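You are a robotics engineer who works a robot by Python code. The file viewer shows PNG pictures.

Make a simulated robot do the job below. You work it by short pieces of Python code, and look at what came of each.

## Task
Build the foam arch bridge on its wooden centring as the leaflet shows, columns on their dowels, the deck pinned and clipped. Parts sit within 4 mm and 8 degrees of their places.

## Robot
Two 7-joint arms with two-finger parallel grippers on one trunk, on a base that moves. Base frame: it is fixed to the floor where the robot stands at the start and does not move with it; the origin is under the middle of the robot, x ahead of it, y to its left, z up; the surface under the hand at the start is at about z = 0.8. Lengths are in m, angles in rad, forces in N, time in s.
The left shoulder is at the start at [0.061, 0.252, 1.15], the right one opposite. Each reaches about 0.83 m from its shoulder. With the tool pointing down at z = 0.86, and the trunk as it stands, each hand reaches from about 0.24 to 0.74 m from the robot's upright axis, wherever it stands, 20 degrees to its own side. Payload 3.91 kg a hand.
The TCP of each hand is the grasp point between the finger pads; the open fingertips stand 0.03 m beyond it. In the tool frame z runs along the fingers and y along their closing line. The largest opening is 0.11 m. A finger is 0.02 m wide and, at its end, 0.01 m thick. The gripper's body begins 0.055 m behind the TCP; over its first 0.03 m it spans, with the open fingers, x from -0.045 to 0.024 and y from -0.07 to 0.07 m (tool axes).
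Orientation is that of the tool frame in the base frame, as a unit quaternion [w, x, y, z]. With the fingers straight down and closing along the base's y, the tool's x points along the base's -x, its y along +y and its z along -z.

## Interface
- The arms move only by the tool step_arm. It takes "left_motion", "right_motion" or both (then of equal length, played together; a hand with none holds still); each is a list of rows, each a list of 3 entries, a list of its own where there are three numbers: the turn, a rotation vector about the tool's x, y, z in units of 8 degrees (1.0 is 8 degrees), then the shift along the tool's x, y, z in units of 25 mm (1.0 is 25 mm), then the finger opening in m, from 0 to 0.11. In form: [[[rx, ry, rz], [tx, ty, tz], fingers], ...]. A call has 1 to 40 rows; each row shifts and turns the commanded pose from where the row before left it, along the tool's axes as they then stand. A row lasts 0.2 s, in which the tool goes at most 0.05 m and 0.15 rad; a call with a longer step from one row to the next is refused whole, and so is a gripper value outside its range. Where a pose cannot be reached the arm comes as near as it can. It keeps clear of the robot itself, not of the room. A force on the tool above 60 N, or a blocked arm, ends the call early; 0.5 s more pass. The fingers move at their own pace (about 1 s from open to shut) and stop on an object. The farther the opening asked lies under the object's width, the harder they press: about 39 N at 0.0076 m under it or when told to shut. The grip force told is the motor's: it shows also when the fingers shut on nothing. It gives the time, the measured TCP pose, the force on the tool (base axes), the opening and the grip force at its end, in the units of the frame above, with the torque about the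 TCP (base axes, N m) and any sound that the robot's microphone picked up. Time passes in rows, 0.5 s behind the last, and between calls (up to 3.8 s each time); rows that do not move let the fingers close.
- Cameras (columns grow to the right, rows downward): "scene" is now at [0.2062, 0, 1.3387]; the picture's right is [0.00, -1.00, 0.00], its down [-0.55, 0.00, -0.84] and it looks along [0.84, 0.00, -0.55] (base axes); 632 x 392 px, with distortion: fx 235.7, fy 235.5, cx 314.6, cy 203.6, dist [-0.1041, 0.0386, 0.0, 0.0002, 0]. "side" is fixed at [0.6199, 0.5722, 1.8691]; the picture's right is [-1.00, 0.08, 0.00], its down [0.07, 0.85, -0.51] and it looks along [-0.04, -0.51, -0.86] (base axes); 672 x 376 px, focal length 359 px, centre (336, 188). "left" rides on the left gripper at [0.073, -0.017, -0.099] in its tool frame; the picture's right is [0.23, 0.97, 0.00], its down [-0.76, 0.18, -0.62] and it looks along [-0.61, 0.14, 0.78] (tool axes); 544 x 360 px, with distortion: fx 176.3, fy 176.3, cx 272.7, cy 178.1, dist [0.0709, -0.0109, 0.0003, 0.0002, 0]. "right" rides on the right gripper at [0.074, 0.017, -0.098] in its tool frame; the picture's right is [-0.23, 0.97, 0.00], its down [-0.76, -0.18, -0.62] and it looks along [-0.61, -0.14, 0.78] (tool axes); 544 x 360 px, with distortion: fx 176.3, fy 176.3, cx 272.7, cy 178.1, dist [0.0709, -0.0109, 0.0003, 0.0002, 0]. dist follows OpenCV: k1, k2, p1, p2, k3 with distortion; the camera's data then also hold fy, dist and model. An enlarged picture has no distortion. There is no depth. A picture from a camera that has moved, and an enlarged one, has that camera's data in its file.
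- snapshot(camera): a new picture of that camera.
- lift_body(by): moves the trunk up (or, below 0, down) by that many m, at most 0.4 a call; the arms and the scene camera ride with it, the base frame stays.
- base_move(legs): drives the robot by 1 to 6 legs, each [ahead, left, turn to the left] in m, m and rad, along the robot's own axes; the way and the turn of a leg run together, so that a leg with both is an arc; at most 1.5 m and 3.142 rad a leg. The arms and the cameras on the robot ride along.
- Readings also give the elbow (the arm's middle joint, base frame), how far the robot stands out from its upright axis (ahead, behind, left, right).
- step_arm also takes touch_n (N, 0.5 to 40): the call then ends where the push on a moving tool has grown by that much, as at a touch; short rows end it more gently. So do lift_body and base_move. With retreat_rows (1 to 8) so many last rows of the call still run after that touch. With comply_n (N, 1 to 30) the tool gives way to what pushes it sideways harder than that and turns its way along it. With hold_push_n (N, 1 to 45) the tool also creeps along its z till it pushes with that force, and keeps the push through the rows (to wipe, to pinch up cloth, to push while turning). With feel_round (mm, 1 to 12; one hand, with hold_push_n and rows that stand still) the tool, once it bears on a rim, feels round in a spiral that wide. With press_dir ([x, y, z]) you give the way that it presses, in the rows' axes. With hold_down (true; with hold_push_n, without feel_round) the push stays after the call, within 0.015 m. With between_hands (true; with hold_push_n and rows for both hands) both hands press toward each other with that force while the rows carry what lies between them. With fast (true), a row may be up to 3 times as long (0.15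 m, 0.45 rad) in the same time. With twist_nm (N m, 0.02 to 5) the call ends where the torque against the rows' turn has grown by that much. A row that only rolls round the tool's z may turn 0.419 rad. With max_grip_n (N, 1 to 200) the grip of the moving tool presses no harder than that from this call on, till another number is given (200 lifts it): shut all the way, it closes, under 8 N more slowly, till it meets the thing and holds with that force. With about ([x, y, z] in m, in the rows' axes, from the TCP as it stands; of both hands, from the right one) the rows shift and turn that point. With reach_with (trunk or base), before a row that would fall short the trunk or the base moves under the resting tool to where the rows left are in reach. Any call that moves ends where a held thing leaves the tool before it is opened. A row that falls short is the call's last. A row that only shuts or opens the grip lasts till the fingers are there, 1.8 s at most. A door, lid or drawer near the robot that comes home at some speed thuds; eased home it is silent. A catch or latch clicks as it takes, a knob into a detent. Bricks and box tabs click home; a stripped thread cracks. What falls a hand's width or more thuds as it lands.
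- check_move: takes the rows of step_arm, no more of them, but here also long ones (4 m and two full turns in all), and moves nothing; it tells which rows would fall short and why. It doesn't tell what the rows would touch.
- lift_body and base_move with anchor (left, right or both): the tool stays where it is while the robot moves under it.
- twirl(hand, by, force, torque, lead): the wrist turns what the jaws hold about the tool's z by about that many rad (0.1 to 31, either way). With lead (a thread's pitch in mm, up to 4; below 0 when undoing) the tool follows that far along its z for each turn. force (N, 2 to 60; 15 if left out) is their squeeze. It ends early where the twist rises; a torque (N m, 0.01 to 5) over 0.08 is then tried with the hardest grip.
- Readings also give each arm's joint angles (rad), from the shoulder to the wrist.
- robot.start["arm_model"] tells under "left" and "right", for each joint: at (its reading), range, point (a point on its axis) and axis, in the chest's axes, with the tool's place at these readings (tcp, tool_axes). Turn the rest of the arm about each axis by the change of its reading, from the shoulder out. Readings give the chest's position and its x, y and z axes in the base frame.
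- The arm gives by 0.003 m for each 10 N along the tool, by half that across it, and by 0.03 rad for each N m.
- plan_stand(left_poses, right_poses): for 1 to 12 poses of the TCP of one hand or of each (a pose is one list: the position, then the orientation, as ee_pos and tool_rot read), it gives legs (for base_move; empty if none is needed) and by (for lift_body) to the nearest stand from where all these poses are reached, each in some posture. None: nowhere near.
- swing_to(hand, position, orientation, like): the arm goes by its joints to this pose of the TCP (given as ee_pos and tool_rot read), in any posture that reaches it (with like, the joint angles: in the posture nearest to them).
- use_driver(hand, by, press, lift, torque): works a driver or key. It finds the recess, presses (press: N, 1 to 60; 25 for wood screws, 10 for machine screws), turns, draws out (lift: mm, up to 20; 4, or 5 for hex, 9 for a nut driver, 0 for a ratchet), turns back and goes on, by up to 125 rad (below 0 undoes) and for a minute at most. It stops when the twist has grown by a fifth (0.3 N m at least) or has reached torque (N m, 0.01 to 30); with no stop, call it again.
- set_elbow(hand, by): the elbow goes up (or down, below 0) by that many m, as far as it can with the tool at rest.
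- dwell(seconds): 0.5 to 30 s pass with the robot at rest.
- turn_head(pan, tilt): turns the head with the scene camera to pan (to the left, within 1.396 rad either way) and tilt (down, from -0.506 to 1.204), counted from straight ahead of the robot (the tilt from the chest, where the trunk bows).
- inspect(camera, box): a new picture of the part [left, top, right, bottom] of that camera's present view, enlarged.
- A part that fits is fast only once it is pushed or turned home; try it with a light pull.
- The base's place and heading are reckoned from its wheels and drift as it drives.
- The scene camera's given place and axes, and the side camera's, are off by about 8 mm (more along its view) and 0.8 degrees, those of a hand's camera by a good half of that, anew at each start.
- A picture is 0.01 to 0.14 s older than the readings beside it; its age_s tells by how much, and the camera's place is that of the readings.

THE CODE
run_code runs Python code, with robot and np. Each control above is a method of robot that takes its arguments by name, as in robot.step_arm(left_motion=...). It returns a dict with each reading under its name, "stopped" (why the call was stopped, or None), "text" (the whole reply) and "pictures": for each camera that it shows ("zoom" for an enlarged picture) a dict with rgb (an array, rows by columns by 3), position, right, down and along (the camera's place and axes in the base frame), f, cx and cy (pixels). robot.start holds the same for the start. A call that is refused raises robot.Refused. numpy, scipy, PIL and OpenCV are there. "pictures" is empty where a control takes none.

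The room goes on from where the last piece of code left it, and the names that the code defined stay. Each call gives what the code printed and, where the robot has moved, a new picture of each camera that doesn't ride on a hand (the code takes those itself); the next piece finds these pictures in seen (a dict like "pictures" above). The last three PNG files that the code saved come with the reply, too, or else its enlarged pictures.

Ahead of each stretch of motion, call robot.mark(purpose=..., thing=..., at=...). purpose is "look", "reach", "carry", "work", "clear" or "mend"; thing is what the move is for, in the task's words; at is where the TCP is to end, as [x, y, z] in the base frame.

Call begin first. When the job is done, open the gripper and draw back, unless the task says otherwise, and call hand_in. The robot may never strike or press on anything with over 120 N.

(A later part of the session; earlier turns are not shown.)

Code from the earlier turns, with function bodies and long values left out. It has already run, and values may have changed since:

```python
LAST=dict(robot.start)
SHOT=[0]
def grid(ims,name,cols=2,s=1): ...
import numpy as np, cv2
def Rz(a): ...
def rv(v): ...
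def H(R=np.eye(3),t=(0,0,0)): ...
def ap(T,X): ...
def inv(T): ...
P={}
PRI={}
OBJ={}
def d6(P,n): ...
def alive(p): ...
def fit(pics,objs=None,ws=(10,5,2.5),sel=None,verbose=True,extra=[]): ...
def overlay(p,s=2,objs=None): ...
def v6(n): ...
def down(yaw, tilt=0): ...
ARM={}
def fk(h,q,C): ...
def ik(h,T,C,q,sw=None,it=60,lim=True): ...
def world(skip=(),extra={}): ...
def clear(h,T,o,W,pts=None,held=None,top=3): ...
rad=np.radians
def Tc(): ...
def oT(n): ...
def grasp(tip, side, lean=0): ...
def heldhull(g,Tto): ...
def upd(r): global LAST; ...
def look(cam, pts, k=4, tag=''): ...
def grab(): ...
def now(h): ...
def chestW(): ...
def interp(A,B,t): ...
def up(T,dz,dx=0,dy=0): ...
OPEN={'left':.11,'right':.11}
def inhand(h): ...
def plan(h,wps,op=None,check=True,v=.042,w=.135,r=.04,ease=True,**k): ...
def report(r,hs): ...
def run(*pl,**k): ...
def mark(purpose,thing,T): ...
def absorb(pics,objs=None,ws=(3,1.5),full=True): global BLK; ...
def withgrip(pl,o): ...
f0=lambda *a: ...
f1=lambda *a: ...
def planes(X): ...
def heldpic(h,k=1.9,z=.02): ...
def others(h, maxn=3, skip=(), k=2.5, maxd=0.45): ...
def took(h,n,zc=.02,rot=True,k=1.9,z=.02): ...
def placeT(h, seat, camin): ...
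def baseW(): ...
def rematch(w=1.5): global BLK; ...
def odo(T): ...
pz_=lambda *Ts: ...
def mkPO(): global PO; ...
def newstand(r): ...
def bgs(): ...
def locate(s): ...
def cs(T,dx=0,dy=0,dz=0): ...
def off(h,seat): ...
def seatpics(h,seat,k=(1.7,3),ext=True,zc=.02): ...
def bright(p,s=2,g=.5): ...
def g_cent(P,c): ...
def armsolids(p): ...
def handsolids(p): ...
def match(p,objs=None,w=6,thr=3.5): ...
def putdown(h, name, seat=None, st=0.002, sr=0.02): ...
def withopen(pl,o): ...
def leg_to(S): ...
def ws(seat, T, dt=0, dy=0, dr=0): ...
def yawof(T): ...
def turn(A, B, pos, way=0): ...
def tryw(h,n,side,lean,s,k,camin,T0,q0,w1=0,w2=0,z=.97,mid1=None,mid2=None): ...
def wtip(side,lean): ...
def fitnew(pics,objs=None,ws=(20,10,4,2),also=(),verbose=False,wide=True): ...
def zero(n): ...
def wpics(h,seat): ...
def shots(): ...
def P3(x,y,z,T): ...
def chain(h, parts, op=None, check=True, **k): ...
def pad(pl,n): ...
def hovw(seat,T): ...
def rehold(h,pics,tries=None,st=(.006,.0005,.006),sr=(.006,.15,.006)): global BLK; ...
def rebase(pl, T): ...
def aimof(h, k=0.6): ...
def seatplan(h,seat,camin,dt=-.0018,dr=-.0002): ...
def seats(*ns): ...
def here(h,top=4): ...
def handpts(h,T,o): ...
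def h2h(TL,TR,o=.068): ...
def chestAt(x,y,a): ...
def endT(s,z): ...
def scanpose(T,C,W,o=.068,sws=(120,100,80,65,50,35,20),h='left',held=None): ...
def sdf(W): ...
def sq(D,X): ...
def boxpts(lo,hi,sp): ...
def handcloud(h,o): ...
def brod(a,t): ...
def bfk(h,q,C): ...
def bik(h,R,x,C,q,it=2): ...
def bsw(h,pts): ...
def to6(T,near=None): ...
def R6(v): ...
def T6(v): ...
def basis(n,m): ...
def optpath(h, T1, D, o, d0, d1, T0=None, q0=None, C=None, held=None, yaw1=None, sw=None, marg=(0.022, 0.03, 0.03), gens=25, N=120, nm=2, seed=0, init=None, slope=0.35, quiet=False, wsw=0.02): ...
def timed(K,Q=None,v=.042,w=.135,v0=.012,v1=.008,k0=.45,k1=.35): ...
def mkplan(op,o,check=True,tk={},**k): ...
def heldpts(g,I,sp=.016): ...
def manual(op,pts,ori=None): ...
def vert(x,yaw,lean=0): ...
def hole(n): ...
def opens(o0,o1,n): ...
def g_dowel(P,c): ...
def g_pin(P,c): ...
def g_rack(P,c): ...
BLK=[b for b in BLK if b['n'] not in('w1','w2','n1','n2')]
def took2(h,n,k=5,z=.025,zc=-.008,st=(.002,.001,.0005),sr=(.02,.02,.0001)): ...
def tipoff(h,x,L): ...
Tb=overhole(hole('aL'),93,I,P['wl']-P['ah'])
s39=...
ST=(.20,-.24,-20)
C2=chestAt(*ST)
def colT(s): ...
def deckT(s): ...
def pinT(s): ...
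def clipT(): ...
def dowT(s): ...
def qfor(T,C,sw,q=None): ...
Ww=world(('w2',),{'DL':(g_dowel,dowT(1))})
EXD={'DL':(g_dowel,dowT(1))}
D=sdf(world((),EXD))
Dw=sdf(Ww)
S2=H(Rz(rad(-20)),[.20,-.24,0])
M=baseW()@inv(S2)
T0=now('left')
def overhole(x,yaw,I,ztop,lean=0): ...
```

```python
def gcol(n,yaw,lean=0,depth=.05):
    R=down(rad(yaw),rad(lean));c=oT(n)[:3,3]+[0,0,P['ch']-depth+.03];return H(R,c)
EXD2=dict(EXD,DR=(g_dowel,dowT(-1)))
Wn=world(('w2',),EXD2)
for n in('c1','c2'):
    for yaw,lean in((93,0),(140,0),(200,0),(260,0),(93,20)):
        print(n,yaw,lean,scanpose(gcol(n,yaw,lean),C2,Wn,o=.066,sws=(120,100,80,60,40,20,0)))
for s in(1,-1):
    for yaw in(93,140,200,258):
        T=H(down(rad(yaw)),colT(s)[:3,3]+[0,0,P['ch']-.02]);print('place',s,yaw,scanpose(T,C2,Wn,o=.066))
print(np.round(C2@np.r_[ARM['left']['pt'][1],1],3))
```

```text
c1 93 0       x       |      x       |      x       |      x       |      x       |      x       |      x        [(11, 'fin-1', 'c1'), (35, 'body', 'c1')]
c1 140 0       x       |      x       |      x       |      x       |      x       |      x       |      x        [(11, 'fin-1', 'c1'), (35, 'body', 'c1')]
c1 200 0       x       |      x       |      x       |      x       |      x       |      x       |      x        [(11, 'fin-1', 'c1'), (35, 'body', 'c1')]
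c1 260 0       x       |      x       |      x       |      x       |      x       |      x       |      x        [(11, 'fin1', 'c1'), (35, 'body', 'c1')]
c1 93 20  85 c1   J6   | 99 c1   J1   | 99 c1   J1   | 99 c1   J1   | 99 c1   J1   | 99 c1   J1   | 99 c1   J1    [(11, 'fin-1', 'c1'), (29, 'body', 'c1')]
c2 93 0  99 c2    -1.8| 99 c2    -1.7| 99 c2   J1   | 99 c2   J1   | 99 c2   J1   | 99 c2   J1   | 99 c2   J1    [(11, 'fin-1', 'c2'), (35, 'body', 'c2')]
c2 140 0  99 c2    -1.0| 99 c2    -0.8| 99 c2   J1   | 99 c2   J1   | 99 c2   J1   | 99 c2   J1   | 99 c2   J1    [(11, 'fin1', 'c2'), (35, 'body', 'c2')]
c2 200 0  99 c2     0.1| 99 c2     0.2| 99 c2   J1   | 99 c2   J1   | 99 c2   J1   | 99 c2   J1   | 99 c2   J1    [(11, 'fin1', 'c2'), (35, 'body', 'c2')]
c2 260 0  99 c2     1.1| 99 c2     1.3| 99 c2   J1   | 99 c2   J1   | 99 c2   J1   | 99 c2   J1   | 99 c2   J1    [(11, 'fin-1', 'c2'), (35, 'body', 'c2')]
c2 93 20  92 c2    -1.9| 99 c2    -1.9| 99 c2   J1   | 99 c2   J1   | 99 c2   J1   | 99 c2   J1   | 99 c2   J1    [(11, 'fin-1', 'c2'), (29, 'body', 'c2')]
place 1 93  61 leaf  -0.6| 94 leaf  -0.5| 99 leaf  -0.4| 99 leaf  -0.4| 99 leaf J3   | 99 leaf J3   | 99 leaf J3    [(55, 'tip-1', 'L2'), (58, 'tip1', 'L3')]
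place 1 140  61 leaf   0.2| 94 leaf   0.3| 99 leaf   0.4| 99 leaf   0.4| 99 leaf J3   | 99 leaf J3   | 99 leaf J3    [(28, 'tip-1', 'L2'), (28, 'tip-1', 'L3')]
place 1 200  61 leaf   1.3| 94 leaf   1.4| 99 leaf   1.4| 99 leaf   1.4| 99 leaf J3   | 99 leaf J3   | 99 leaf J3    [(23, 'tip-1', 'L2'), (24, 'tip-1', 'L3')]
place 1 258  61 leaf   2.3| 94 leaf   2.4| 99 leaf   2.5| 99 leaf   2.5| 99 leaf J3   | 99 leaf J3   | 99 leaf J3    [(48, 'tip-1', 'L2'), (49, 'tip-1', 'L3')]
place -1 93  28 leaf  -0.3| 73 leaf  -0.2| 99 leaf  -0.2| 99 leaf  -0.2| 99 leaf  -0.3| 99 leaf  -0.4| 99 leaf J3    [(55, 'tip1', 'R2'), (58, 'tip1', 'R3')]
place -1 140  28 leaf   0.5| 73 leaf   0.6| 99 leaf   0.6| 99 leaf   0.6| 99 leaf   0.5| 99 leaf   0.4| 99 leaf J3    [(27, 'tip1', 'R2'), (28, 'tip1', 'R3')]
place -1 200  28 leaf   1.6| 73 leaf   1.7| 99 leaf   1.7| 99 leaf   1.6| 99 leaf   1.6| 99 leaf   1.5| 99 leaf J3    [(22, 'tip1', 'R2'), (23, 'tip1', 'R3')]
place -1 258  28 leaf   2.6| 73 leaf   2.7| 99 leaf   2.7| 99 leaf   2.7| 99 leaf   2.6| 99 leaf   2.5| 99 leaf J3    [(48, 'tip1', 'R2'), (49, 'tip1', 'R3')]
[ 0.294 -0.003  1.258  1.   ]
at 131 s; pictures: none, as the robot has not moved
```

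```python
def brute(C,q0,T0,goals,via,D,o=.066,h='left',appr=.06,held=None):
    a=to6(T0);Ks=[]
    for T,yw in goals:
        b=to6(T,rad(yw));z=np.zeros(3);d1=np.r_[-T[:3,2]*appr*.5+[0,0,appr*.5],z];A=[a,a+np.r_[0,0,.03,z],a+np.r_[0,0,.06,z]]
        Mv=[A[-1]+(b-A[-1])*(i+1)/(len(via)+1) for i in range(len(via))]
        for m,v in zip(Mv,via): m[:3]=v
        Ks.append(np.array(A+Mv+[b+d1*1.33,b+d1*.66,b]))
    K=np.array(Ks);V=np.einsum('mk,nkj->nmj',basis(K.shape[1],70),K);R=R6(V);x=V[...,:3];q=np.tile(q0,(len(K),1));Q=[];PT=[];E=[];L=ARM[h]['lim']
    for i in range(V.shape[1]):
        q,pts,e=bik(h,R[:,i],x[:,i],C,q,3);Q.append(q);PT.append(pts);E.append(e)
    Q=np.stack(Q,1);PT=np.stack(PT,1);E=np.stack(E,1);mg=np.minimum(Q-L[:,0],L[:,1]-Q)
    w=x-.19*R[...,2];el=PT[:,:,3];sh=PT[:,:,1];tt=np.array([.33,.45,.62,.8,1.]);rr=np.array([.07,.07,.06,.06,.078]);f,bd=handcloud(h,o)
    S=np.stack([w,x-.135*R[...,2]]+[w+(el-w)*t for t in tt]+[el+(sh-el)*t for t in(.15,.3,.45,.6)],2);ca=(sq(D,S)-np.r_[.058,.042,rr,[.065]*4]).min(2)
    cb=sq(D,np.einsum('nij,pj->npi',R[:,-1],bd)+x[:,-1,None]).min(1)
    return dict(q=Q[:,-1],mg=mg[:,-1].min(1),mj=mg[:,-1].argmin(1)+1,mgp=mg.min((1,2)),err=E[:,-5:].max(1),ca=ca[:,-1],cb=cb,sw=bsw(h,PT[:,-1]),el=PT[:,-1,3])
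Dn=sdf(Wn)
yaws=list(range(-30,300,30));leans=[-45,-30,-15,0,15,30,45]
for C,nm_ in((chestW(),'present'),(C2,'turned')):
  for sw0 in(100,65):
    Ts=H(down(rad(110)),colT(1)[:3,3]+[0,0,.2]);q0=qfor(Ts,C,sw0);print(nm_,sw0,np.round(q0,2));print('    ',yaws)
    for le in leans:
        o=brute(C,q0,Ts,[(gcol('c1',y,le,.06),y) for y in yaws],[(.6,.17,1.08),(.45,.24,1.04)],Dn)
        print('%3d'%le,' '.join('   x    ' if e>2e-3 else '%5.2fJ%d%s'%(m,j,' ' if min(c,b)>.015 else '!') for e,m,j,c,b in zip(o['err'],o['mg'],o['mj'],o['ca'],o['cb'])))
```

```text
present 100 [ 1.49  0.67 -1.36  1.75  1.42 -1.68 -0.16]
     [-30, 0, 30, 60, 90, 120, 150, 180, 210, 240, 270]
-45  0.09J4  -0.06J4  -0.18J4  -0.21J4  -0.13J4  -0.02J6   0.15J6   0.29J4   0.37J4   0.39J4   0.34J4 
-30 -0.29J7  -0.15J4  -0.24J4  -0.26J4  -0.20J4  -0.09J4   0.03J4   0.13J4   0.19J4   0.21J4   0.17J4 
-15 -0.10J4  -0.16J4  -0.21J4  -0.22J4  -0.19J4  -0.13J4  -0.07J4  -0.01J4   0.03J4   0.04J4   0.01J4 
  0 -0.11J4  -0.11J4  -0.11J4  -0.11J4  -0.11J4  -0.11J4  -0.11J4  -0.11J4  -0.11J4  -0.11J4  -0.11J4 
 15 -0.07J4  -0.01J4   0.03J4   0.04J4   0.01J4  -0.03J4  -0.10J4  -0.16J4  -0.21J4  -0.22J4  -0.19J4 
 30  0.03J4   0.13J4   0.19J4   0.21J4   0.17J4   0.09J4  -0.03J4  -0.15J4  -0.24J4  -0.26J4  -0.20J4 
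 45  0.12J6   0.29J4   0.37J4   0.39J4   0.34J4   0.23J4   0.09J4  -0.25J2  -0.31J2  -0.21J4  -0.15J6 
present 65 [ 2.04  0.59 -2.11  1.75  1.8  -1.19 -0.18]
     [-30, 0, 30, 60, 90, 120, 150, 180, 210, 240, 270]
-45 -1.21J7  -0.20J2  -0.33J3  -0.29J3  -0.15J3  -0.09J3  -0.09J3  -0.14J3  -0.20J3   0.02J3   0.06J2 
-30 -0.84J7  -0.26J2  -0.24J4  -0.45J3  -0.22J3  -0.14J3  -0.14J3  -0.15J3  -0.05J3   0.09J3   0.03J2 
-15 -0.50J7  -0.16J4  -0.21J4  -0.22J4  -0.19J4  -0.13J4  -0.09J3  -0.03J3   0.03J4   0.04J4   0.01J4 
  0 -0.13J7  -0.11J4  -0.11J4  -0.11J4  -0.11J4  -0.11J4  -0.11J4  -0.11J4  -0.11J4  -0.11J4  -0.11J4 
 15 -0.07J4  -0.01J4   0.03J4   0.04J4   0.01J4  -0.03J4  -0.10J2  -0.16J4  -0.21J4  -0.22J4  -0.20J3 
 30  0.03J4   0.12J3   0.11J3   0.15J3   0.15J2  -0.11J2  -0.34J2  -0.50J2  -0.45J2  -0.39J3  -0.91J3 
 45  0.16J4   0.16J3   0.09J3   0.09J3   0.17J2  -0.16J2  -0.47J2  -0.72J2  -0.84J2  -0.54J3  -1.14J3 
turned 100 [ 1.2   1.2  -1.04  1.97  1.43 -1.69 -0.15]
     [-30, 0, 30, 60, 90, 120, 150, 180, 210, 240, 270]
-45 -0.04J2  -0.41J2  -0.30J2  -0.18J4  -0.17J4  -0.06J4   0.11J4   0.27J4   0.40J4   0.39J2   0.17J2 
-30 -1.15J7  -0.26J2  -0.29J2  -0.21J4  -0.20J4  -0.12J4   0.01J4   0.13J4   0.23J4   0.26J2   0.10J2 
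-15 -0.53J7  -0.19J2  -0.14J2  -0.16J4  -0.16J4  -0.11J4  -0.05J4   0.02J4   0.08J4   0.11J4   0.07J2 
  0 -0.16J7  -0.05J4  -0.05J4  -0.05J4  -0.05J4  -0.05J4  -0.05J4  -0.05J4  -0.05J4  -0.05J4  -0.05J4 
 15 -0.05J4   0.02J4   0.08J4   0.11J4  -0.00J2  -0.11J2  -0.21J2  -0.29J2  -0.28J2  -0.16J4  -0.16J4 
 30  0.01J4   0.13J4   0.23J4   0.19J2  -0.02J2  -0.22J2  -0.39J2  -0.56J2  -0.67J2  -0.44J2  -0.20J4 
 45  0.11J4   0.27J4   0.40J4   0.30J2   0.01J2  -0.29J2  -0.56J2  -0.70J2  -0.98J2  -0.90J2  -0.35J3 
turned 65 [ 2.39  1.07 -2.52  1.97  1.75 -1.16 -0.16]
     [-30, 0, 30, 60, 90, 120, 150, 180, 210, 240, 270]
-45 -1.43J7  -1.00J7  -0.94J2  -0.47J2  -0.38J3  -0.23J3  -0.33J6  -0.40J6  -0.41J6  -0.35J6  -0.47J2 
-30 -1.21J7  -0.92J2  -0.94J2  -0.69J2  -0.21J2  -0.12J4  -0.18J6  -0.27J6  -0.31J6  -0.38J2  -0.52J2 
-15 -0.99J7  -0.74J2  -0.74J2  -0.64J2  -0.48J2  -0.35J2  -0.32J2  -0.35J2  -0.41J2  -0.49J2  -0.58J2 
  0 -0.72J7  -0.49J2  -0.50J2  -0.52J2  -0.54J2  -0.56J2  -0.57J2  -0.59J2  -0.61J2  -0.63J2  -0.65J2 
 15 -0.41J7  -0.24J2  -0.31J2  -0.41J2  -0.52J2  -0.64J2  -0.74J2  -0.83J2  -0.87J2  -0.83J2  -0.71J2 
 30 -0.12J7  -0.11J6  -0.17J2  -0.33J2  -0.49J2  -0.66J2  -0.83J2  -1.00J2  -1.13J2  -1.13J2  -0.78J2 
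 45 -0.15J6  -0.23J6  -0.28J6  -0.26J6  -0.45J2  -0.65J2  -0.87J2  -1.10J2  -1.32J2  -1.42J2  -1.01J2
at 131 s; pictures: none, as the robot has not moved
```

```python
for C,nm_ in((C2,'turned'),):
  for sw0 in(105,90,75,60):
    Ts=H(down(rad(93)),Tc()[:3,3]+[0,0,.28]);q0=qfor(Ts,C,sw0);print(nm_,sw0,np.round(q0,2))
    for n,T,yw in [(n,vert(oT(n)[:3,3]-[0,0,.013],93),93) for n in('n1','n2')]+[('clip',vert(oT('clip')[:3,3]+[0,0,.002],93),93),('d2',oT('d2')@grasp((0,0,.003),1),108),('c2',gcol('c2',93),93),('c2b',gcol('c2',200),200),('c1',gcol('c1',30,30,.06),30),('c1b',gcol('c1',215,-30,.06),215),
        ('dowR',vert(hole('aR')+[0,0,.0105],258),258),('d1',oT('d1')@grasp((-.02,0,.003),1),96)]:
        via=[(.66,.03,1.08),T[:3,3]*[1,1,0]+[0,-.05,1.02]] if n not in('dowR','d1') else [(.72,-.25,1.1),T[:3,3]*[1,1,0]+[0,0,1.05]]
        o=brute(C,q0,Ts,[(T,yw)],via,Dn);print('  ',n,'mg %.2f J%d path %.2f err %.3f arm %.0f sw %.0f'%(o['mg'][0],o['mj'][0],o['mgp'][0],o['err'][0],o['ca'][0]*1000,o['sw'][0]),np.round(o['q'][0],2),np.round(o['el'][0],2))
```

```text
turned 105 [ 1.48  0.68 -1.23  1.74  1.43 -1.8  -0.16]
   n1 mg 0.71 J4 path 0.13 err 0.000 arm 100 sw 55 [ 1.08  1.76 -1.68  1.8   1.51 -0.84 -1.11] [0.38 0.32 1.27]
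   n2 mg 0.78 J2 path 0.13 err 0.000 arm 69 sw 52 [ 1.13  1.79 -1.76  1.65  1.65 -0.82 -1.35] [0.37 0.32 1.28]
   clip mg 0.61 J4 path 0.13 err 0.000 arm 102 sw 58 [ 1.    1.65 -1.61  1.9   1.35 -0.86 -0.84] [0.41 0.31 1.26]
   d2 mg 0.90 J6 path 0.13 err 0.000 arm 65 sw 78 [ 0.99  1.19 -1.31  1.17  1.49 -1.1  -0.94] [0.51 0.24 1.17]
   c2 mg 0.36 J2 path 0.13 err 0.000 arm 73 sw 58 [ 1.33  2.21 -1.85  1.86  1.64 -0.95 -1.57] [0.24 0.32 1.31]
   c2b mg 0.37 J2 path 0.13 err 0.000 arm 73 sw 56 [ 1.28  2.2  -1.84  1.86  1.66 -0.92  0.3 ] [0.24 0.32 1.32]
   c1 mg 0.23 J4 path -0.05 err 0.000 arm 56 sw 46 [ 1.16  2.19 -1.97  2.28  1.72 -1.08 -2.4 ] [0.25 0.32 1.34]
   c1b mg 0.24 J4 path -0.13 err 0.000 arm 55 sw 47 [ 1.21  2.21 -2.    2.27  1.75 -1.08  0.77] [0.24 0.32 1.33]
   dowR mg 0.44 J2 path 0.13 err 0.000 arm -10 sw 116 [ 1.23  0.04 -1.26  0.91  1.03 -1.49  2.53] [ 0.57 -0.12  1.11]
   d1 mg 0.71 J6 path 0.13 err 0.000 arm 18 sw 98 [ 1.18  0.6  -1.34  1.06  1.23 -1.29 -0.67] [0.59 0.06 1.12]
turned 90 [ 1.73  0.72 -1.57  1.74  1.59 -1.59 -0.15]
   n1 mg 0.52 J3 path 0.33 err 0.000 arm 100 sw 62 [ 1.54  1.79 -2.05  1.8   1.45 -0.94 -1.13] [0.36 0.32 1.25]
   n2 mg 0.47 J3 path 0.33 err 0.000 arm 69 sw 62 [ 1.6   1.83 -2.1   1.65  1.54 -0.94 -1.34] [0.35 0.33 1.25]
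   clip mg 0.55 J3 path 0.32 err 0.000 arm 102 sw 61 [ 1.44  1.66 -2.02  1.9   1.33 -0.9  -0.85] [0.4  0.31 1.25]
   d2 mg 0.81 J3 path 0.33 err 0.000 arm 65 sw 66 [ 1.29  1.19 -1.76  1.17  1.66 -0.99 -0.94] [0.52 0.23 1.19]
   c2 mg 0.27 J2 path 0.22 err 0.000 arm 73 sw 77 [ 1.72  2.29 -1.95  1.86  1.45 -1.23 -1.58] [0.2  0.32 1.24]
   c2b mg 0.27 J2 path 0.21 err 0.000 arm 73 sw 79 [ 1.76  2.3  -1.95  1.86  1.43 -1.25  0.29] [0.2  0.32 1.24]
   c1 mg 0.23 J4 path -0.05 err 0.000 arm 56 sw 64 [ 1.54  2.31 -2.12  2.28  1.6  -1.36 -2.37] [0.19 0.31 1.28]
   c1b mg 0.19 J2 path -0.13 err 0.000 arm 55 sw 70 [ 1.66  2.38 -2.15  2.27  1.59 -1.44  0.81] [0.17 0.31 1.25]
   dowR mg 0.40 J7 path 0.33 err 0.000 arm 42 sw 88 [ 1.43  0.06 -1.72  0.91  1.46 -1.28  2.6 ] [ 0.59 -0.12  1.17]
   d1 mg 0.85 J6 path 0.33 err 0.000 arm 38 sw 83 [ 1.34  0.61 -1.67  1.06  1.45 -1.16 -0.63] [0.6  0.06 1.15]
turned 75 [ 1.98  0.69 -1.91  1.74  1.76 -1.38 -0.17]
   n1 mg 0.17 J3 path 0.17 err 0.000 arm 91 sw 75 [ 2.05  1.89 -2.39  1.8   1.33 -1.12 -1.16] [0.34 0.32 1.21]
   n2 mg 0.18 J3 path 0.18 err 0.000 arm 69 sw 79 [ 2.12  1.96 -2.38  1.65  1.37 -1.17 -1.37] [0.32 0.32 1.2 ]
   clip mg 0.12 J3 path 0.12 err 0.000 arm 102 sw 66 [ 1.92  1.7  -2.44  1.9   1.3  -0.97 -0.87] [0.39 0.32 1.23]
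   d2 mg 0.42 J3 path 0.42 err 0.000 arm 65 sw 55 [ 1.53  1.15 -2.15  1.17  1.83 -0.88 -0.96] [0.54 0.22 1.22]
   c2 mg 0.17 J2 path 0.17 err 0.000 arm 73 sw 97 [ 2.08  2.4  -1.98  1.86  1.26 -1.52 -1.64] [0.19 0.3  1.16]
   c2b mg 0.14 J2 path 0.14 err 0.000 arm 73 sw 103 [ 2.18  2.43 -1.98  1.86  1.21 -1.6   0.2 ] [0.19 0.29 1.14]
   c1 mg 0.09 J2 path -0.05 err 0.000 arm 56 sw 83 [ 1.89  2.48 -2.19  2.28  1.48 -1.68 -2.38] [0.15 0.29 1.2 ]
   c1b mg -0.02 J2 path -0.13 err 0.000 arm 55 sw 94 [ 2.04  2.59 -2.18  2.27  1.44 -1.83  0.79] [0.13 0.27 1.15]
   dowR mg 0.38 J2 path 0.38 err 0.000 arm 55 sw 59 [ 1.63 -0.02 -2.18  0.91  1.92 -1.05  2.57] [ 0.59 -0.15  1.22]
   d1 mg 0.58 J3 path 0.54 err 0.000 arm 38 sw 67 [ 1.49  0.58 -1.99  1.06  1.68 -1.02 -0.63] [0.62 0.05 1.18]
turned 60 [ 2.19  0.6  -2.21  1.74  1.94 -1.18 -0.23]
   n1 mg 0.03 J3 path 0.03 err 0.000 arm 68 sw 99 [ 2.5   2.15 -2.53  1.8   1.12 -1.44 -1.28] [0.3  0.3  1.12]
   n2 mg 0.12 J3 path 0.12 err 0.000 arm 51 sw 103 [ 2.52  2.19 -2.44  1.65  1.12 -1.47 -1.48] [0.29 0.3  1.11]
   clip mg -0.21 J3 path -0.21 err 0.000 arm 89 sw 89 [ 2.52  1.99 -2.77  1.9   1.13 -1.29 -1.  ] [0.34 0.31 1.15]
   d2 mg 0.12 J3 path 0.06 err 0.000 arm 65 sw 44 [ 1.7   1.09 -2.45  1.17  2.01 -0.78 -1.01] [0.55 0.21 1.23]
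   c2 mg 0.08 J2 path 0.03 err 0.000 arm 73 sw 115 [ 2.36  2.49 -1.97  1.86  1.09 -1.75 -1.73] [0.19 0.27 1.1 ]
   c2b mg 0.02 J2 path -0.05 err 0.000 arm 73 sw 125 [ 2.53  2.54 -1.95  1.86  0.96 -1.88  0.05] [0.21 0.25 1.06]
   c1 mg -0.07 J2 path -0.11 err 0.000 arm 56 sw 101 [ 2.15  2.63 -2.19  2.28  1.36 -1.96 -2.43] [0.13 0.25 1.12]
   c1b mg -0.20 J2 path -0.32 err 0.000 arm 55 sw 115 [ 2.34  2.77 -2.13  2.27  1.27 -2.17  0.71] [0.13 0.21 1.07]
   dowR mg -0.04 J3 path -0.04 err 0.000 arm 55 sw 32 [ 1.77 -0.17 -2.61  0.91  2.43 -0.87  2.42] [ 0.58 -0.18  1.25]
   d1 mg 0.31 J3 path 0.30 err 0.000 arm 38 sw 54 [ 1.6   0.52 -2.26  1.06  1.9  -0.9  -0.66] [0.62 0.03 1.21]
at 131 s; pictures: none, as the robot has not moved
```

```python
for yaw in(135,150,160):
    Tw=vert(oT('w2')[:3,3]-[0,0,.015],yaw);print(yaw,clear('left',Tw,.032,world(),top=5))
Tw=vert(oT('w2')[:3,3]-[0,0,.015],150)
op=optpath('left',up(Tw,.032),D,.032,[0,0,.03],[0,0,.02],gens=25,marg=(.035,.04,.04),slope=.45);print(np.round(op['K'],3))
plL=mkplan(op,.032,held=None,extra=EXD,show=10,tk=dict(v=.04,v0=.01,k0=.35))
```

```text
135 [(10, 'tip-1', 'w2'), (18, 'tip-1', 'rack'), (34, 'body', 'c2'), (43, 'tip-1', 'table'), (62, 'cam', 'c2')]
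150 [(10, 'tip1', 'w2'), (18, 'tip-1', 'rack'), (35, 'body', 'c2'), (43, 'tip-1', 'table'), (44, 'cam', 'c2')]
160 [(10, 'tip-1', 'w2'), (18, 'tip-1', 'rack'), (32, 'cam', 'c2'), (41, 'body', 'c2'), (43, 'tip-1', 'table')]
cost 17.5 {'pen': 0.0, 'rows': 12.8, 'len': 0.51, 'turn': 1.0, 'sw': 75.81, 'mg': 0.48, 'arm': 42.79, 'armend': 82.39, 'body': 15.4} q [ 0.99  1.42 -1.25  1.37  1.55 -1.18 -0.59]
[[ 0.697 -0.022  0.884  1.625 -0.009 -0.012]
 [ 0.697 -0.022  0.904  1.625 -0.009 -0.012]
 [ 0.697 -0.022  0.924  1.625 -0.009 -0.012]
 [ 0.67   0.129  0.933  1.955 -0.006 -0.005]
 [ 0.641  0.28   0.94   2.304 -0.025  0.041]
 [ 0.592  0.423  0.934  2.618  0.     0.   ]
 [ 0.592  0.423  0.921  2.618  0.     0.   ]
 [ 0.592  0.423  0.907  2.618  0.     0.   ]]
left 17 rows; ik err 0.0000, limit margin 0.48 (J6 row 2), max dq 0.10, swivel [102, 102, 99, 94, 90, 85, 80, 77, 75] 75 q [ 0.99  1.42 -1.25  1.37  1.55 -1.18 -0.59]
    tip/DL 10@0, tip/aL 17@0, back/L2 20@0, back/L3 20@0, tip/w2 20@16, tip/L1 21@0, fin/L2 25@0, tip/L2 28@1, body/L2 34@0, body/c2 35@16
    every row is in reach
at 131 s; pictures: scene, side
```

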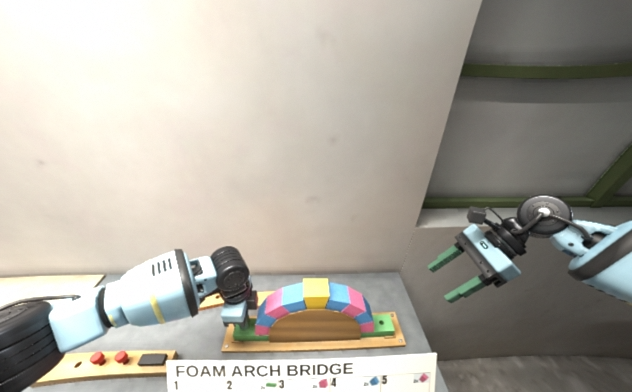

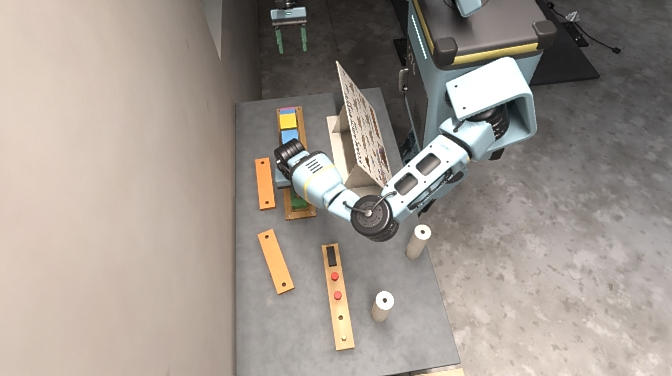

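```python
plL=rebase(plL,up(Tb,-.004))
putdown('left','DL',dowT(1),st=.001,sr=.01)
mark('clear','first dowel',up(T0,.03))
r=robot.step_arm(left_motion=[[[0,0,0],[0,0,0],.032]]);OPEN.update(left=.032)
mark('reach','second dowel',Tw)
r=run(plL)
s40=look('left',['w2'],3)+look('left',[oT('w2')[:3,3]-[0,0,.012]],6)+others('left',2,k=2.2)
bg=[m for m in alive(s40[0]) if m!='w2'];fitnew(s40,bg,ws=(12,6,3,2))
BLK=[b for b in BLK if b['n']!='w2'];P['w2.x'],P['w2.y']=ap(oT('rack'),[P['rx0'],0,0])[:2]
fit(s40,['w2'],ws=(8,4,2),sel=lambda k:k.startswith('w2.'))
print(np.round(v6('sh%dleft'%SHOT[0])*1000,1),np.round(ap(inv(now('left')),oT('w2')[:3,3])*1000,2),ap(inv(oT('rack')),oT('w2')[:3,3]))
s40b=look('scene',[hole('aL')],6)+look('side',[hole('aL')],6);fitnew(s40b,ws=(6,3,1.5),also=('DL',));seats('DL','aL')
grid([overlay(p,1.2) for p in s40+s40b],'a.png')
```

```text
left t 135.9 at [0.5918 0.4219 0.9075] F [0.3, 0.2, 0.0] M [0.01, -0.03, -0.04] open 0.0322 grip 0.1 q [ 0.93  1.42 -1.18  1.38  1.53 -1.18 -0.58] sw 76
["left joints allow a turn about the tool's z of: [2.269, -3.491]", 'stops so far: 1']
   off aim (tool mm, deg) [ 0.1 -0.8 -0. ] [-0.45  0.06  0.2 ]
fit 1289 med 0.19 {'c2': (155, 0.53), 'clip': (47, 0.37), 'rack': (911, 0.16), 'n2': (110, 0.3), 'n1': (66, 0.31)}
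n 219 par 2 med 0.374 <1px 0.712
n 217 par 2 med 0.317 <1px 0.756
n 213 par 2 med 0.29 <1px 0.854
[ 0.4  1.6  0.2 -2.  -2.3 -0.1] [-0.91 -1.32 46.84] [0.1251 0.0001 0.0584]
fit 1696 med 0.23 {'aL': (235, 0.44), 'L1': (80, 0.65), 'DL': (108, 0.33), 'cent': (635, 0.22), 'L4': (42, 0.28), 'L2': (141, 0.73), 'd2': (153, 0.15), 'd1': (264, 0.08), 'L3': (38, 0.35)}
DL [ 0.7 -0.3 -0.4] [-0.1  0.  -0. ] | aL [-0.5  0.3  0.6] [-0.2  0.3 -0.1] |
at 136 s; pictures: scene, side, a.png
```

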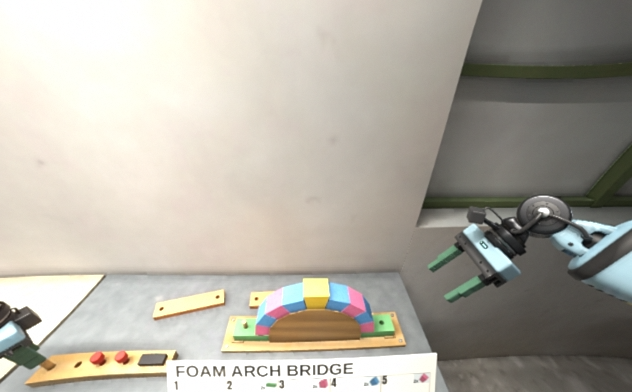

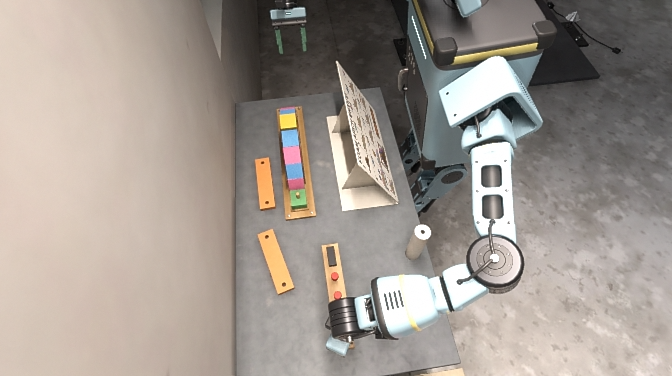

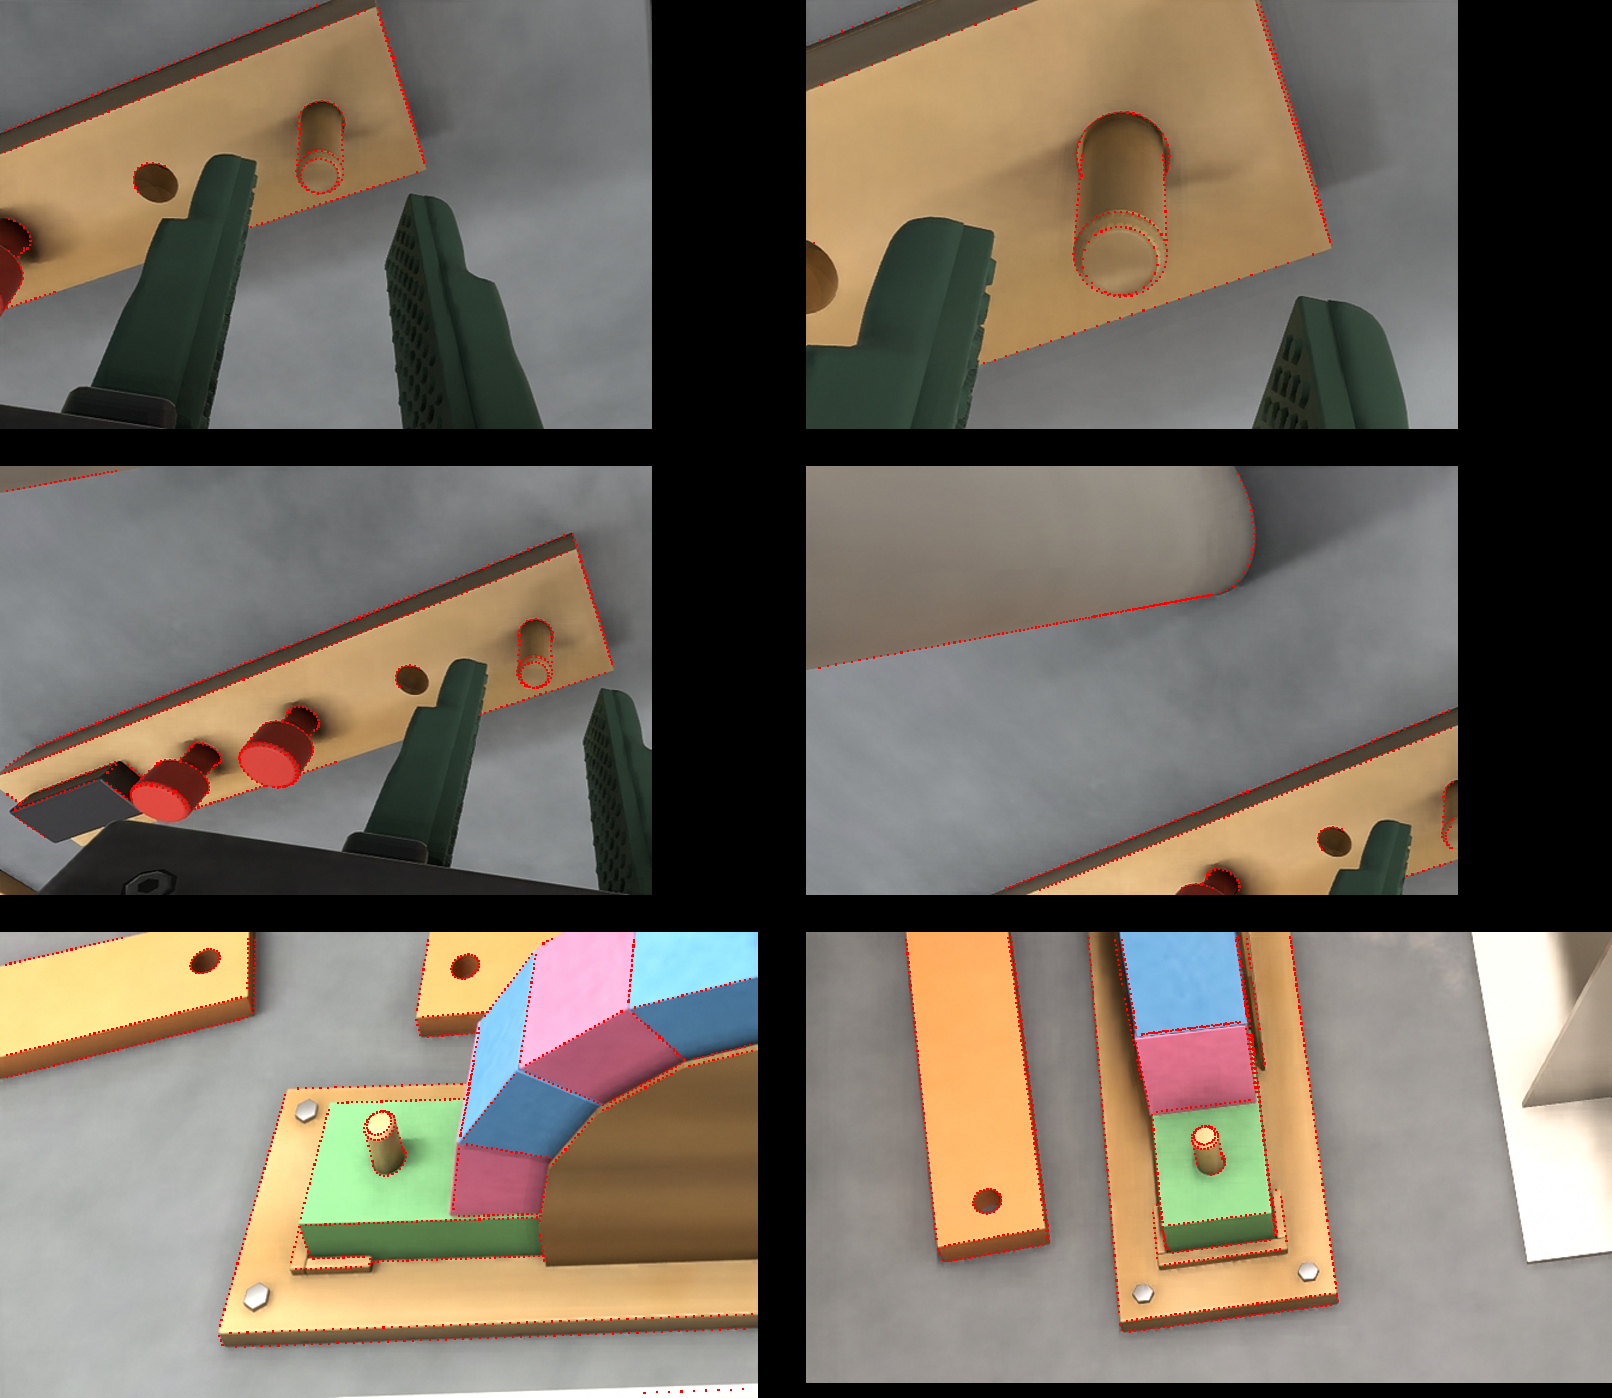

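```python
def regen(n,t0=None,st=.001,sr=.01):
    # from shot t0 on the part may stand a little differently; the old pose keeps its pictures under another name
    t0=SHOT[0] if t0 is None else t0;old=n+'_%d'%t0;o=OBJ[n];B=inv(Tc())@oT(n);v=v6(n);base=B@inv(d6(P,n))
    for i in range(6): P[old+'.%d'%i]=P[n+'.%d'%i];PRI[old+'.%d'%i]=PRI[n+'.%d'%i]
    OBJ[old]=dict(g=o['g'],T=lambda P,p=None:OBJ['cent']['T'](P)@base@d6(P,old),t0=o['t0'],t1=t0);o['t0']=t0
    for b in BLK:
        if b['n']==n and b['p'].get('shot',-1)<t0: b['n']=old
    for i in range(6): PRI[n+'.%d'%i]=(v[i],st if i<3 else sr)
for n in('aL','L1','L2'): regen(n,SHOT[0]-1)
fit(s40b+s39,['aL','L1','L2','DL'],ws=(4,2),sel=lambda k:k.split('.')[0] in('aL','L1','L2','DL'))
absorb(s40+s40b+s39,ws=(2,1.5));seats('DL','aL','L1','L2');print(np.round(ap(inv(now('left')),oT('w2')[:3,3])*1000,2))
Tw=vert(oT('w2')[:3,3]-[0,0,.015],150)
plL=plan('left',[up(Tw,.012),Tw],v=.009,r=.003,ease=False,check=False,op=.032)
r=run(withgrip(plL,0.0))
s41,nm=took2('left','w2')
```

```text
n 1161 par 24 med 0.224 <1px 0.917
n 1176 par 24 med 0.212 <1px 0.964
n 124806 par 765 med 0.16 <1px 0.967
n 124800 par 765 med 0.16 <1px 0.967
DL [ 0.7 -0.3 -0.4] [-0.1  0.   0. ] | aL [-0.3  0.2  0.9] [-0.3  0.5 -0.4] | L1 [-0.1 -0.6  1.9] [ 0.1 -0.1  0.1] | L2 [0.8 0.  1. ] [-0.  -0.3  0.5] | 
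[-0.94 -1.32 46.86]
left t 137.8 at [0.5931 0.4207 0.8773] F [1.2, -0.3, -0.2] M [0.02, 0.01, -0.02] open 0.0107 grip 39.2 q [ 0.95  1.37 -1.27  1.31  1.55 -1.13 -0.6 ] sw 74
["left joints allow a turn about the tool's z of: [2.269, -3.491]", 'stops so far: 1']
   off aim (tool mm, deg) [-1.2 -1.  -1.7] [ 0.26  0.26 -0.3 ]
fit 1093 med 0.19 {'c2': (115, 0.42), 'clip': (31, 0.22), 'rack': (847, 0.17), 'n1': (6, 0.18), 'n2': (94, 0.23)}
n 145 par 6 med 0.399 <1px 0.779
n 154 par 6 med 0.348 <1px 0.844
n 154 par 6 med 0.275 <1px 0.903
moved by grip [-0.5 -0.2  0.2  5.9 10.4 -0. ] origin in tool [ 0.77  0.08 16.59] axis [-0.0089 -0.0038 -1.    ] shot [ 0.7  0.5 -0.1 -0.7 -1.5  1. ]
at 138 s; pictures: scene, side, a.png
```

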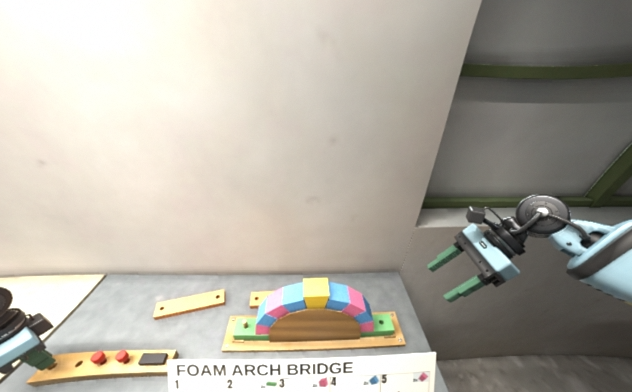

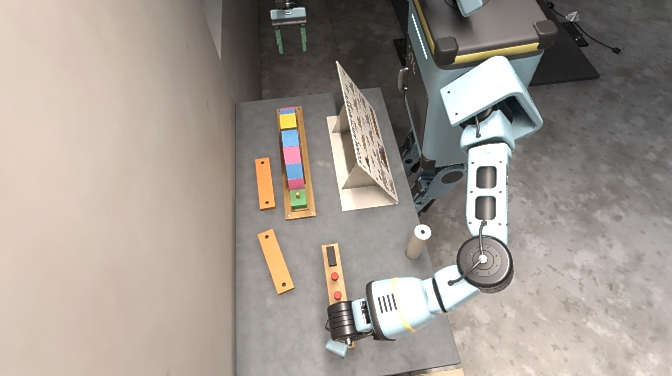

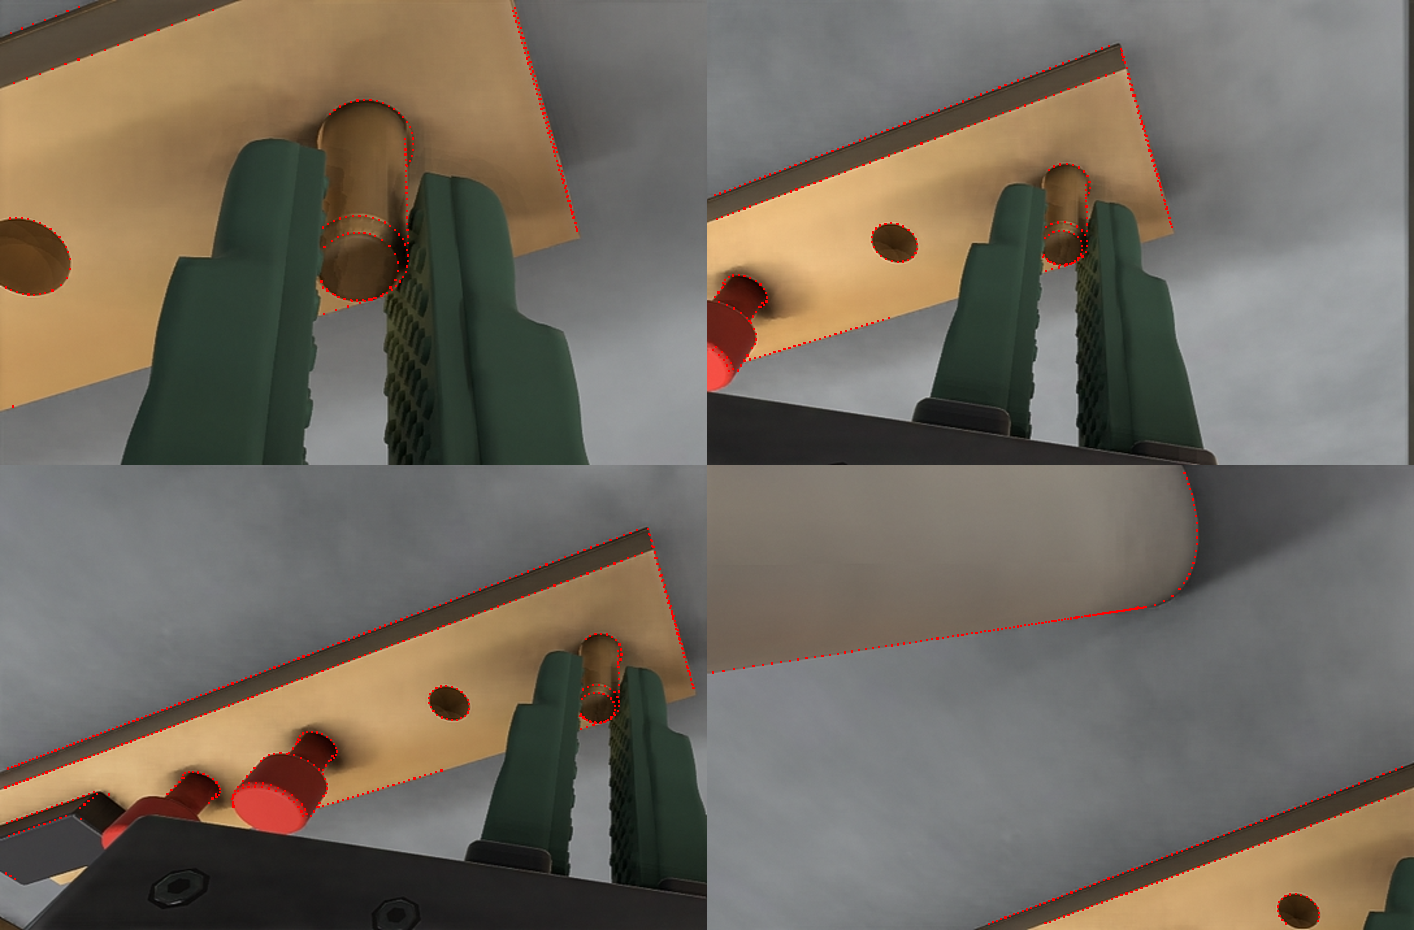

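```python
print(LAST['chest position'],LAST['chest axes'],LAST['trunk travel left (down, up)'])
C_b=inv(baseW())@chestW()
S2=H(Rz(rad(-20)),[.196,-.236,0]);M=baseW()@inv(S2);C2=S2@C_b
I=inhand('left');Dw=sdf(world());Th=overhole(hole('aR'),258,I,P['wl']+.014);Tm=M@up(Th,.18);print(np.round(Tm[:3,3],3))
op=optpath('left',Tm,Dw,.012,[0,0,.036],[0,.012,0],held=heldpts(g_dowel,I,.008),yaw1=128,gens=30,marg=(.035,.04,.04),slope=.5);print(np.round(op['K'],3))
plL=mkplan(op,0.0,show=10,tk=dict(v=.04,v0=.007,k0=.3,v1=.012,k1=.4))
print(min(h2h(T,now('right')) for T in plL['Ts']))
for sw in(110,100,90,83,75):
    q,_=ik('left',Tm,chestW(),op['q'],rad(sw));F,pts,_=fk('left',q,chestW());print(sw,np.round(pts[3],3),np.round(q,2))
# the sweep during the turn
q,_=ik('left',Tm,chestW(),op['q'],rad(83));Wd=world();hh=heldhull(g_dowel,I);B0=baseW();lg_=leg_to(S2);print(lg_)
for t in np.linspace(0,1,6):
    B=interp(B0,S2,t);N_=B@inv(B0);C=N_@chestW();F,pts,_=fk('left',q,C);Fr,pr,_=fk('right',LAST['right_joint angles'],C)
    print(round(t,1),clear('left',N_@Tm,.012,Wd,pts,hh,top=2),clear('right',N_@now('right'),.068,Wd,pr,top=2))
```

```text
[0.2257, -0.2047, 1.2625] [[0.9923, -0.0038, -0.1239], [0.0038, 1.0, 0.0], [0.1239, -0.0005, 0.9923]] [-0.512, 0.002]
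[ 0.78  -0.17   1.109]
cost 32.8 {'pen': 4.19, 'rows': 20.55, 'len': 0.71, 'turn': 2.23, 'sw': 113.51, 'mg': 0.15, 'arm': 67.2, 'armend': 80.61, 'body': 33.98} q [ 1.55  0.08 -1.17  1.09  1.25 -1.85  2.64]
[[ 0.593  0.422  0.877  2.622 -0.003  0.004]
 [ 0.593  0.422  0.901  2.622 -0.003  0.004]
 [ 0.593  0.422  0.925  2.622 -0.003  0.004]
 [ 0.736  0.266  0.994  3.373 -0.044  0.06 ]
 [ 0.76   0.055  1.052  4.11  -0.006 -0.009]
 [ 0.78  -0.154  1.109  4.853  0.009  0.004]
 [ 0.78  -0.163  1.109  4.853  0.009  0.004]
 [ 0.78  -0.17   1.109  4.853  0.009  0.004]]
left 24 rows; ik err 0.0000, limit margin 0.15 (J6 row 22), max dq 0.18, swivel [74, 81, 96, 103, 108, 112] 113 q [ 1.56  0.08 -1.17  1.09  1.25 -1.85  2.64]
    held/rack -5@0, held/table 8@0, tip/rack 24@0, body/c2 36@0, cam/c2 44@0, tip/table 49@0, held/n2 54@5, held/K 55@23, held/L4 61@23, held/L3 64@20
    every row is in reach
0.20894731043602502
110 [0.579 0.053 1.233] [ 1.58  0.09 -1.22  1.09  1.3  -1.82  2.65]
100 [0.58  0.059 1.256] [ 1.67  0.12 -1.38  1.09  1.45 -1.73  2.67]
90 [0.58  0.062 1.28 ] [ 1.75  0.13 -1.54  1.09  1.6  -1.63  2.67]
83 [0.578 0.061 1.297] [ 1.82  0.12 -1.66  1.09  1.7  -1.57  2.67]
75 [0.576 0.058 1.316] [ 1.88  0.11 -1.79  1.09  1.82 -1.5   2.65]
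[-0.03683096784036607, -0.03850004430351098, -0.3495921170858189]
0.0 [(55, 'held', 'K'), (61, 'held', 'L4')] [(108, 'tip-1', 'leaf'), (150, 'body', 'leaf')]
0.2 [(46, 'held', 'K'), (56, 'held', 'R4')] [(212, 'flange', 'leaf'), (229, 'body', 'wall')]
0.4 [(45, 'held', 'K'), (48, 'held', 'R4')] [(227, 'flange', 'leaf'), (251, 'tip-1', 'table')]
0.6 [(55, 'held', 'R4'), (60, 'held', 'R3')] [(248, 'flange', 'leaf'), (265, 'tip-1', 'table')]
0.8 [(107, 'held', 'K'), (121, 'tip1', 'K')] [(274, 'flange', 'leaf'), (315, 'wrist', 'leaf')]
1.0 [(148, 'body', 'wall'), (152, 'upper', 'leaf')] [(303, 'flange', 'leaf'), (343, 'wrist', 'leaf')]
at 138 s; pictures: scene, side
```

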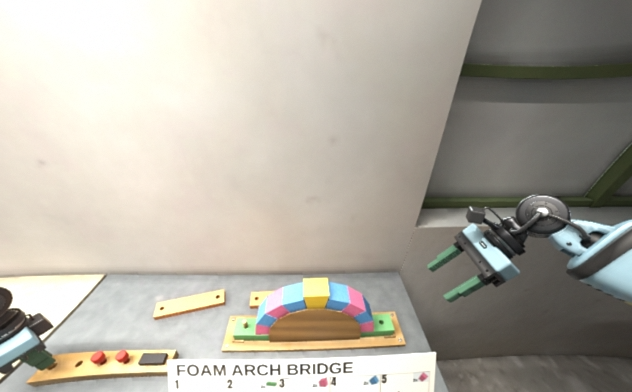

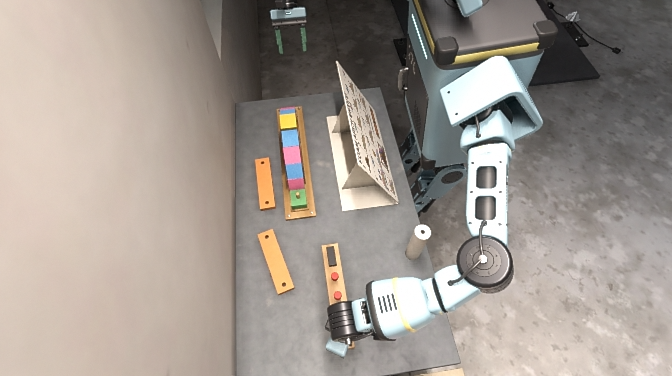

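```python
mark('carry','second dowel',up(Th,-.043))
r=run(plL)
q,_=ik('left',now('left'),chestW(),LAST['left_joint angles'],rad(83));F,pts,_=fk('left',q,chestW());F0,p0,_=fk('left',LAST['left_joint angles'],chestW())
by=float(pts[3,2]-p0[3,2]);print(by)
if by>.015:
    r=upd(robot.set_elbow(hand='left',by=round(by,3)));report(r,['left'])
print(LAST['chest position'],LAST['stands out'])
s42=[heldpic('left',4,.05)]+others('left',3,k=2.2)
fitnew(s42,ws=(8,4,2));print(np.round(v6('sh%dleft'%SHOT[0])*1000,1));grid([overlay(p,1.1) for p in s42],'a.png')
```

```text
left t 143.2 at [ 0.7794 -0.1677  1.1121] F [-0.2, 0.8, 0.1] M [0.03, -0.01, -0.01] open 0.0107 grip 38.9 q [ 1.59  0.1  -1.21  1.1   1.3  -1.83  2.65] sw 111
["left joints allow a turn about the tool's z of: [5.585, -0.349]", 'stops so far: 1']
   off aim (tool mm, deg) [-2.9  0.6 -3.1] [-0.05  0.31 -0.06]
0.06715653358056328
left t 144.4 at [ 0.7793 -0.1687  1.1104] F [1.2, -0.2, -0.2] M [0.0, -0.04, 0.01] open 0.0107 grip 38.8 q [ 1.84  0.13 -1.68  1.09  1.73 -1.56  2.66] sw 82
['stops so far: 1']
[0.2255, -0.2051, 1.26] [0.597, 0.28, 0.337, 0.612]
fit 2644 med 0.20 {'R4': (265, 0.31), 'R3': (113, 0.47), 'aL': (27, 0.28), 'K': (386, 0.21), 'L1': (19, 0.42), 'w2h': (241, 0.48), 'cent': (737, 0.16), 'L4': (227, 0.15), 'd2': (3, 0.27), 'd1': (543, 0.11), 'L3': (83, 0.24)}
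[-0.2 -0.1  0.1  1.1  0.9 -0.4]
at 144 s; pictures: scene, side, a.png
```

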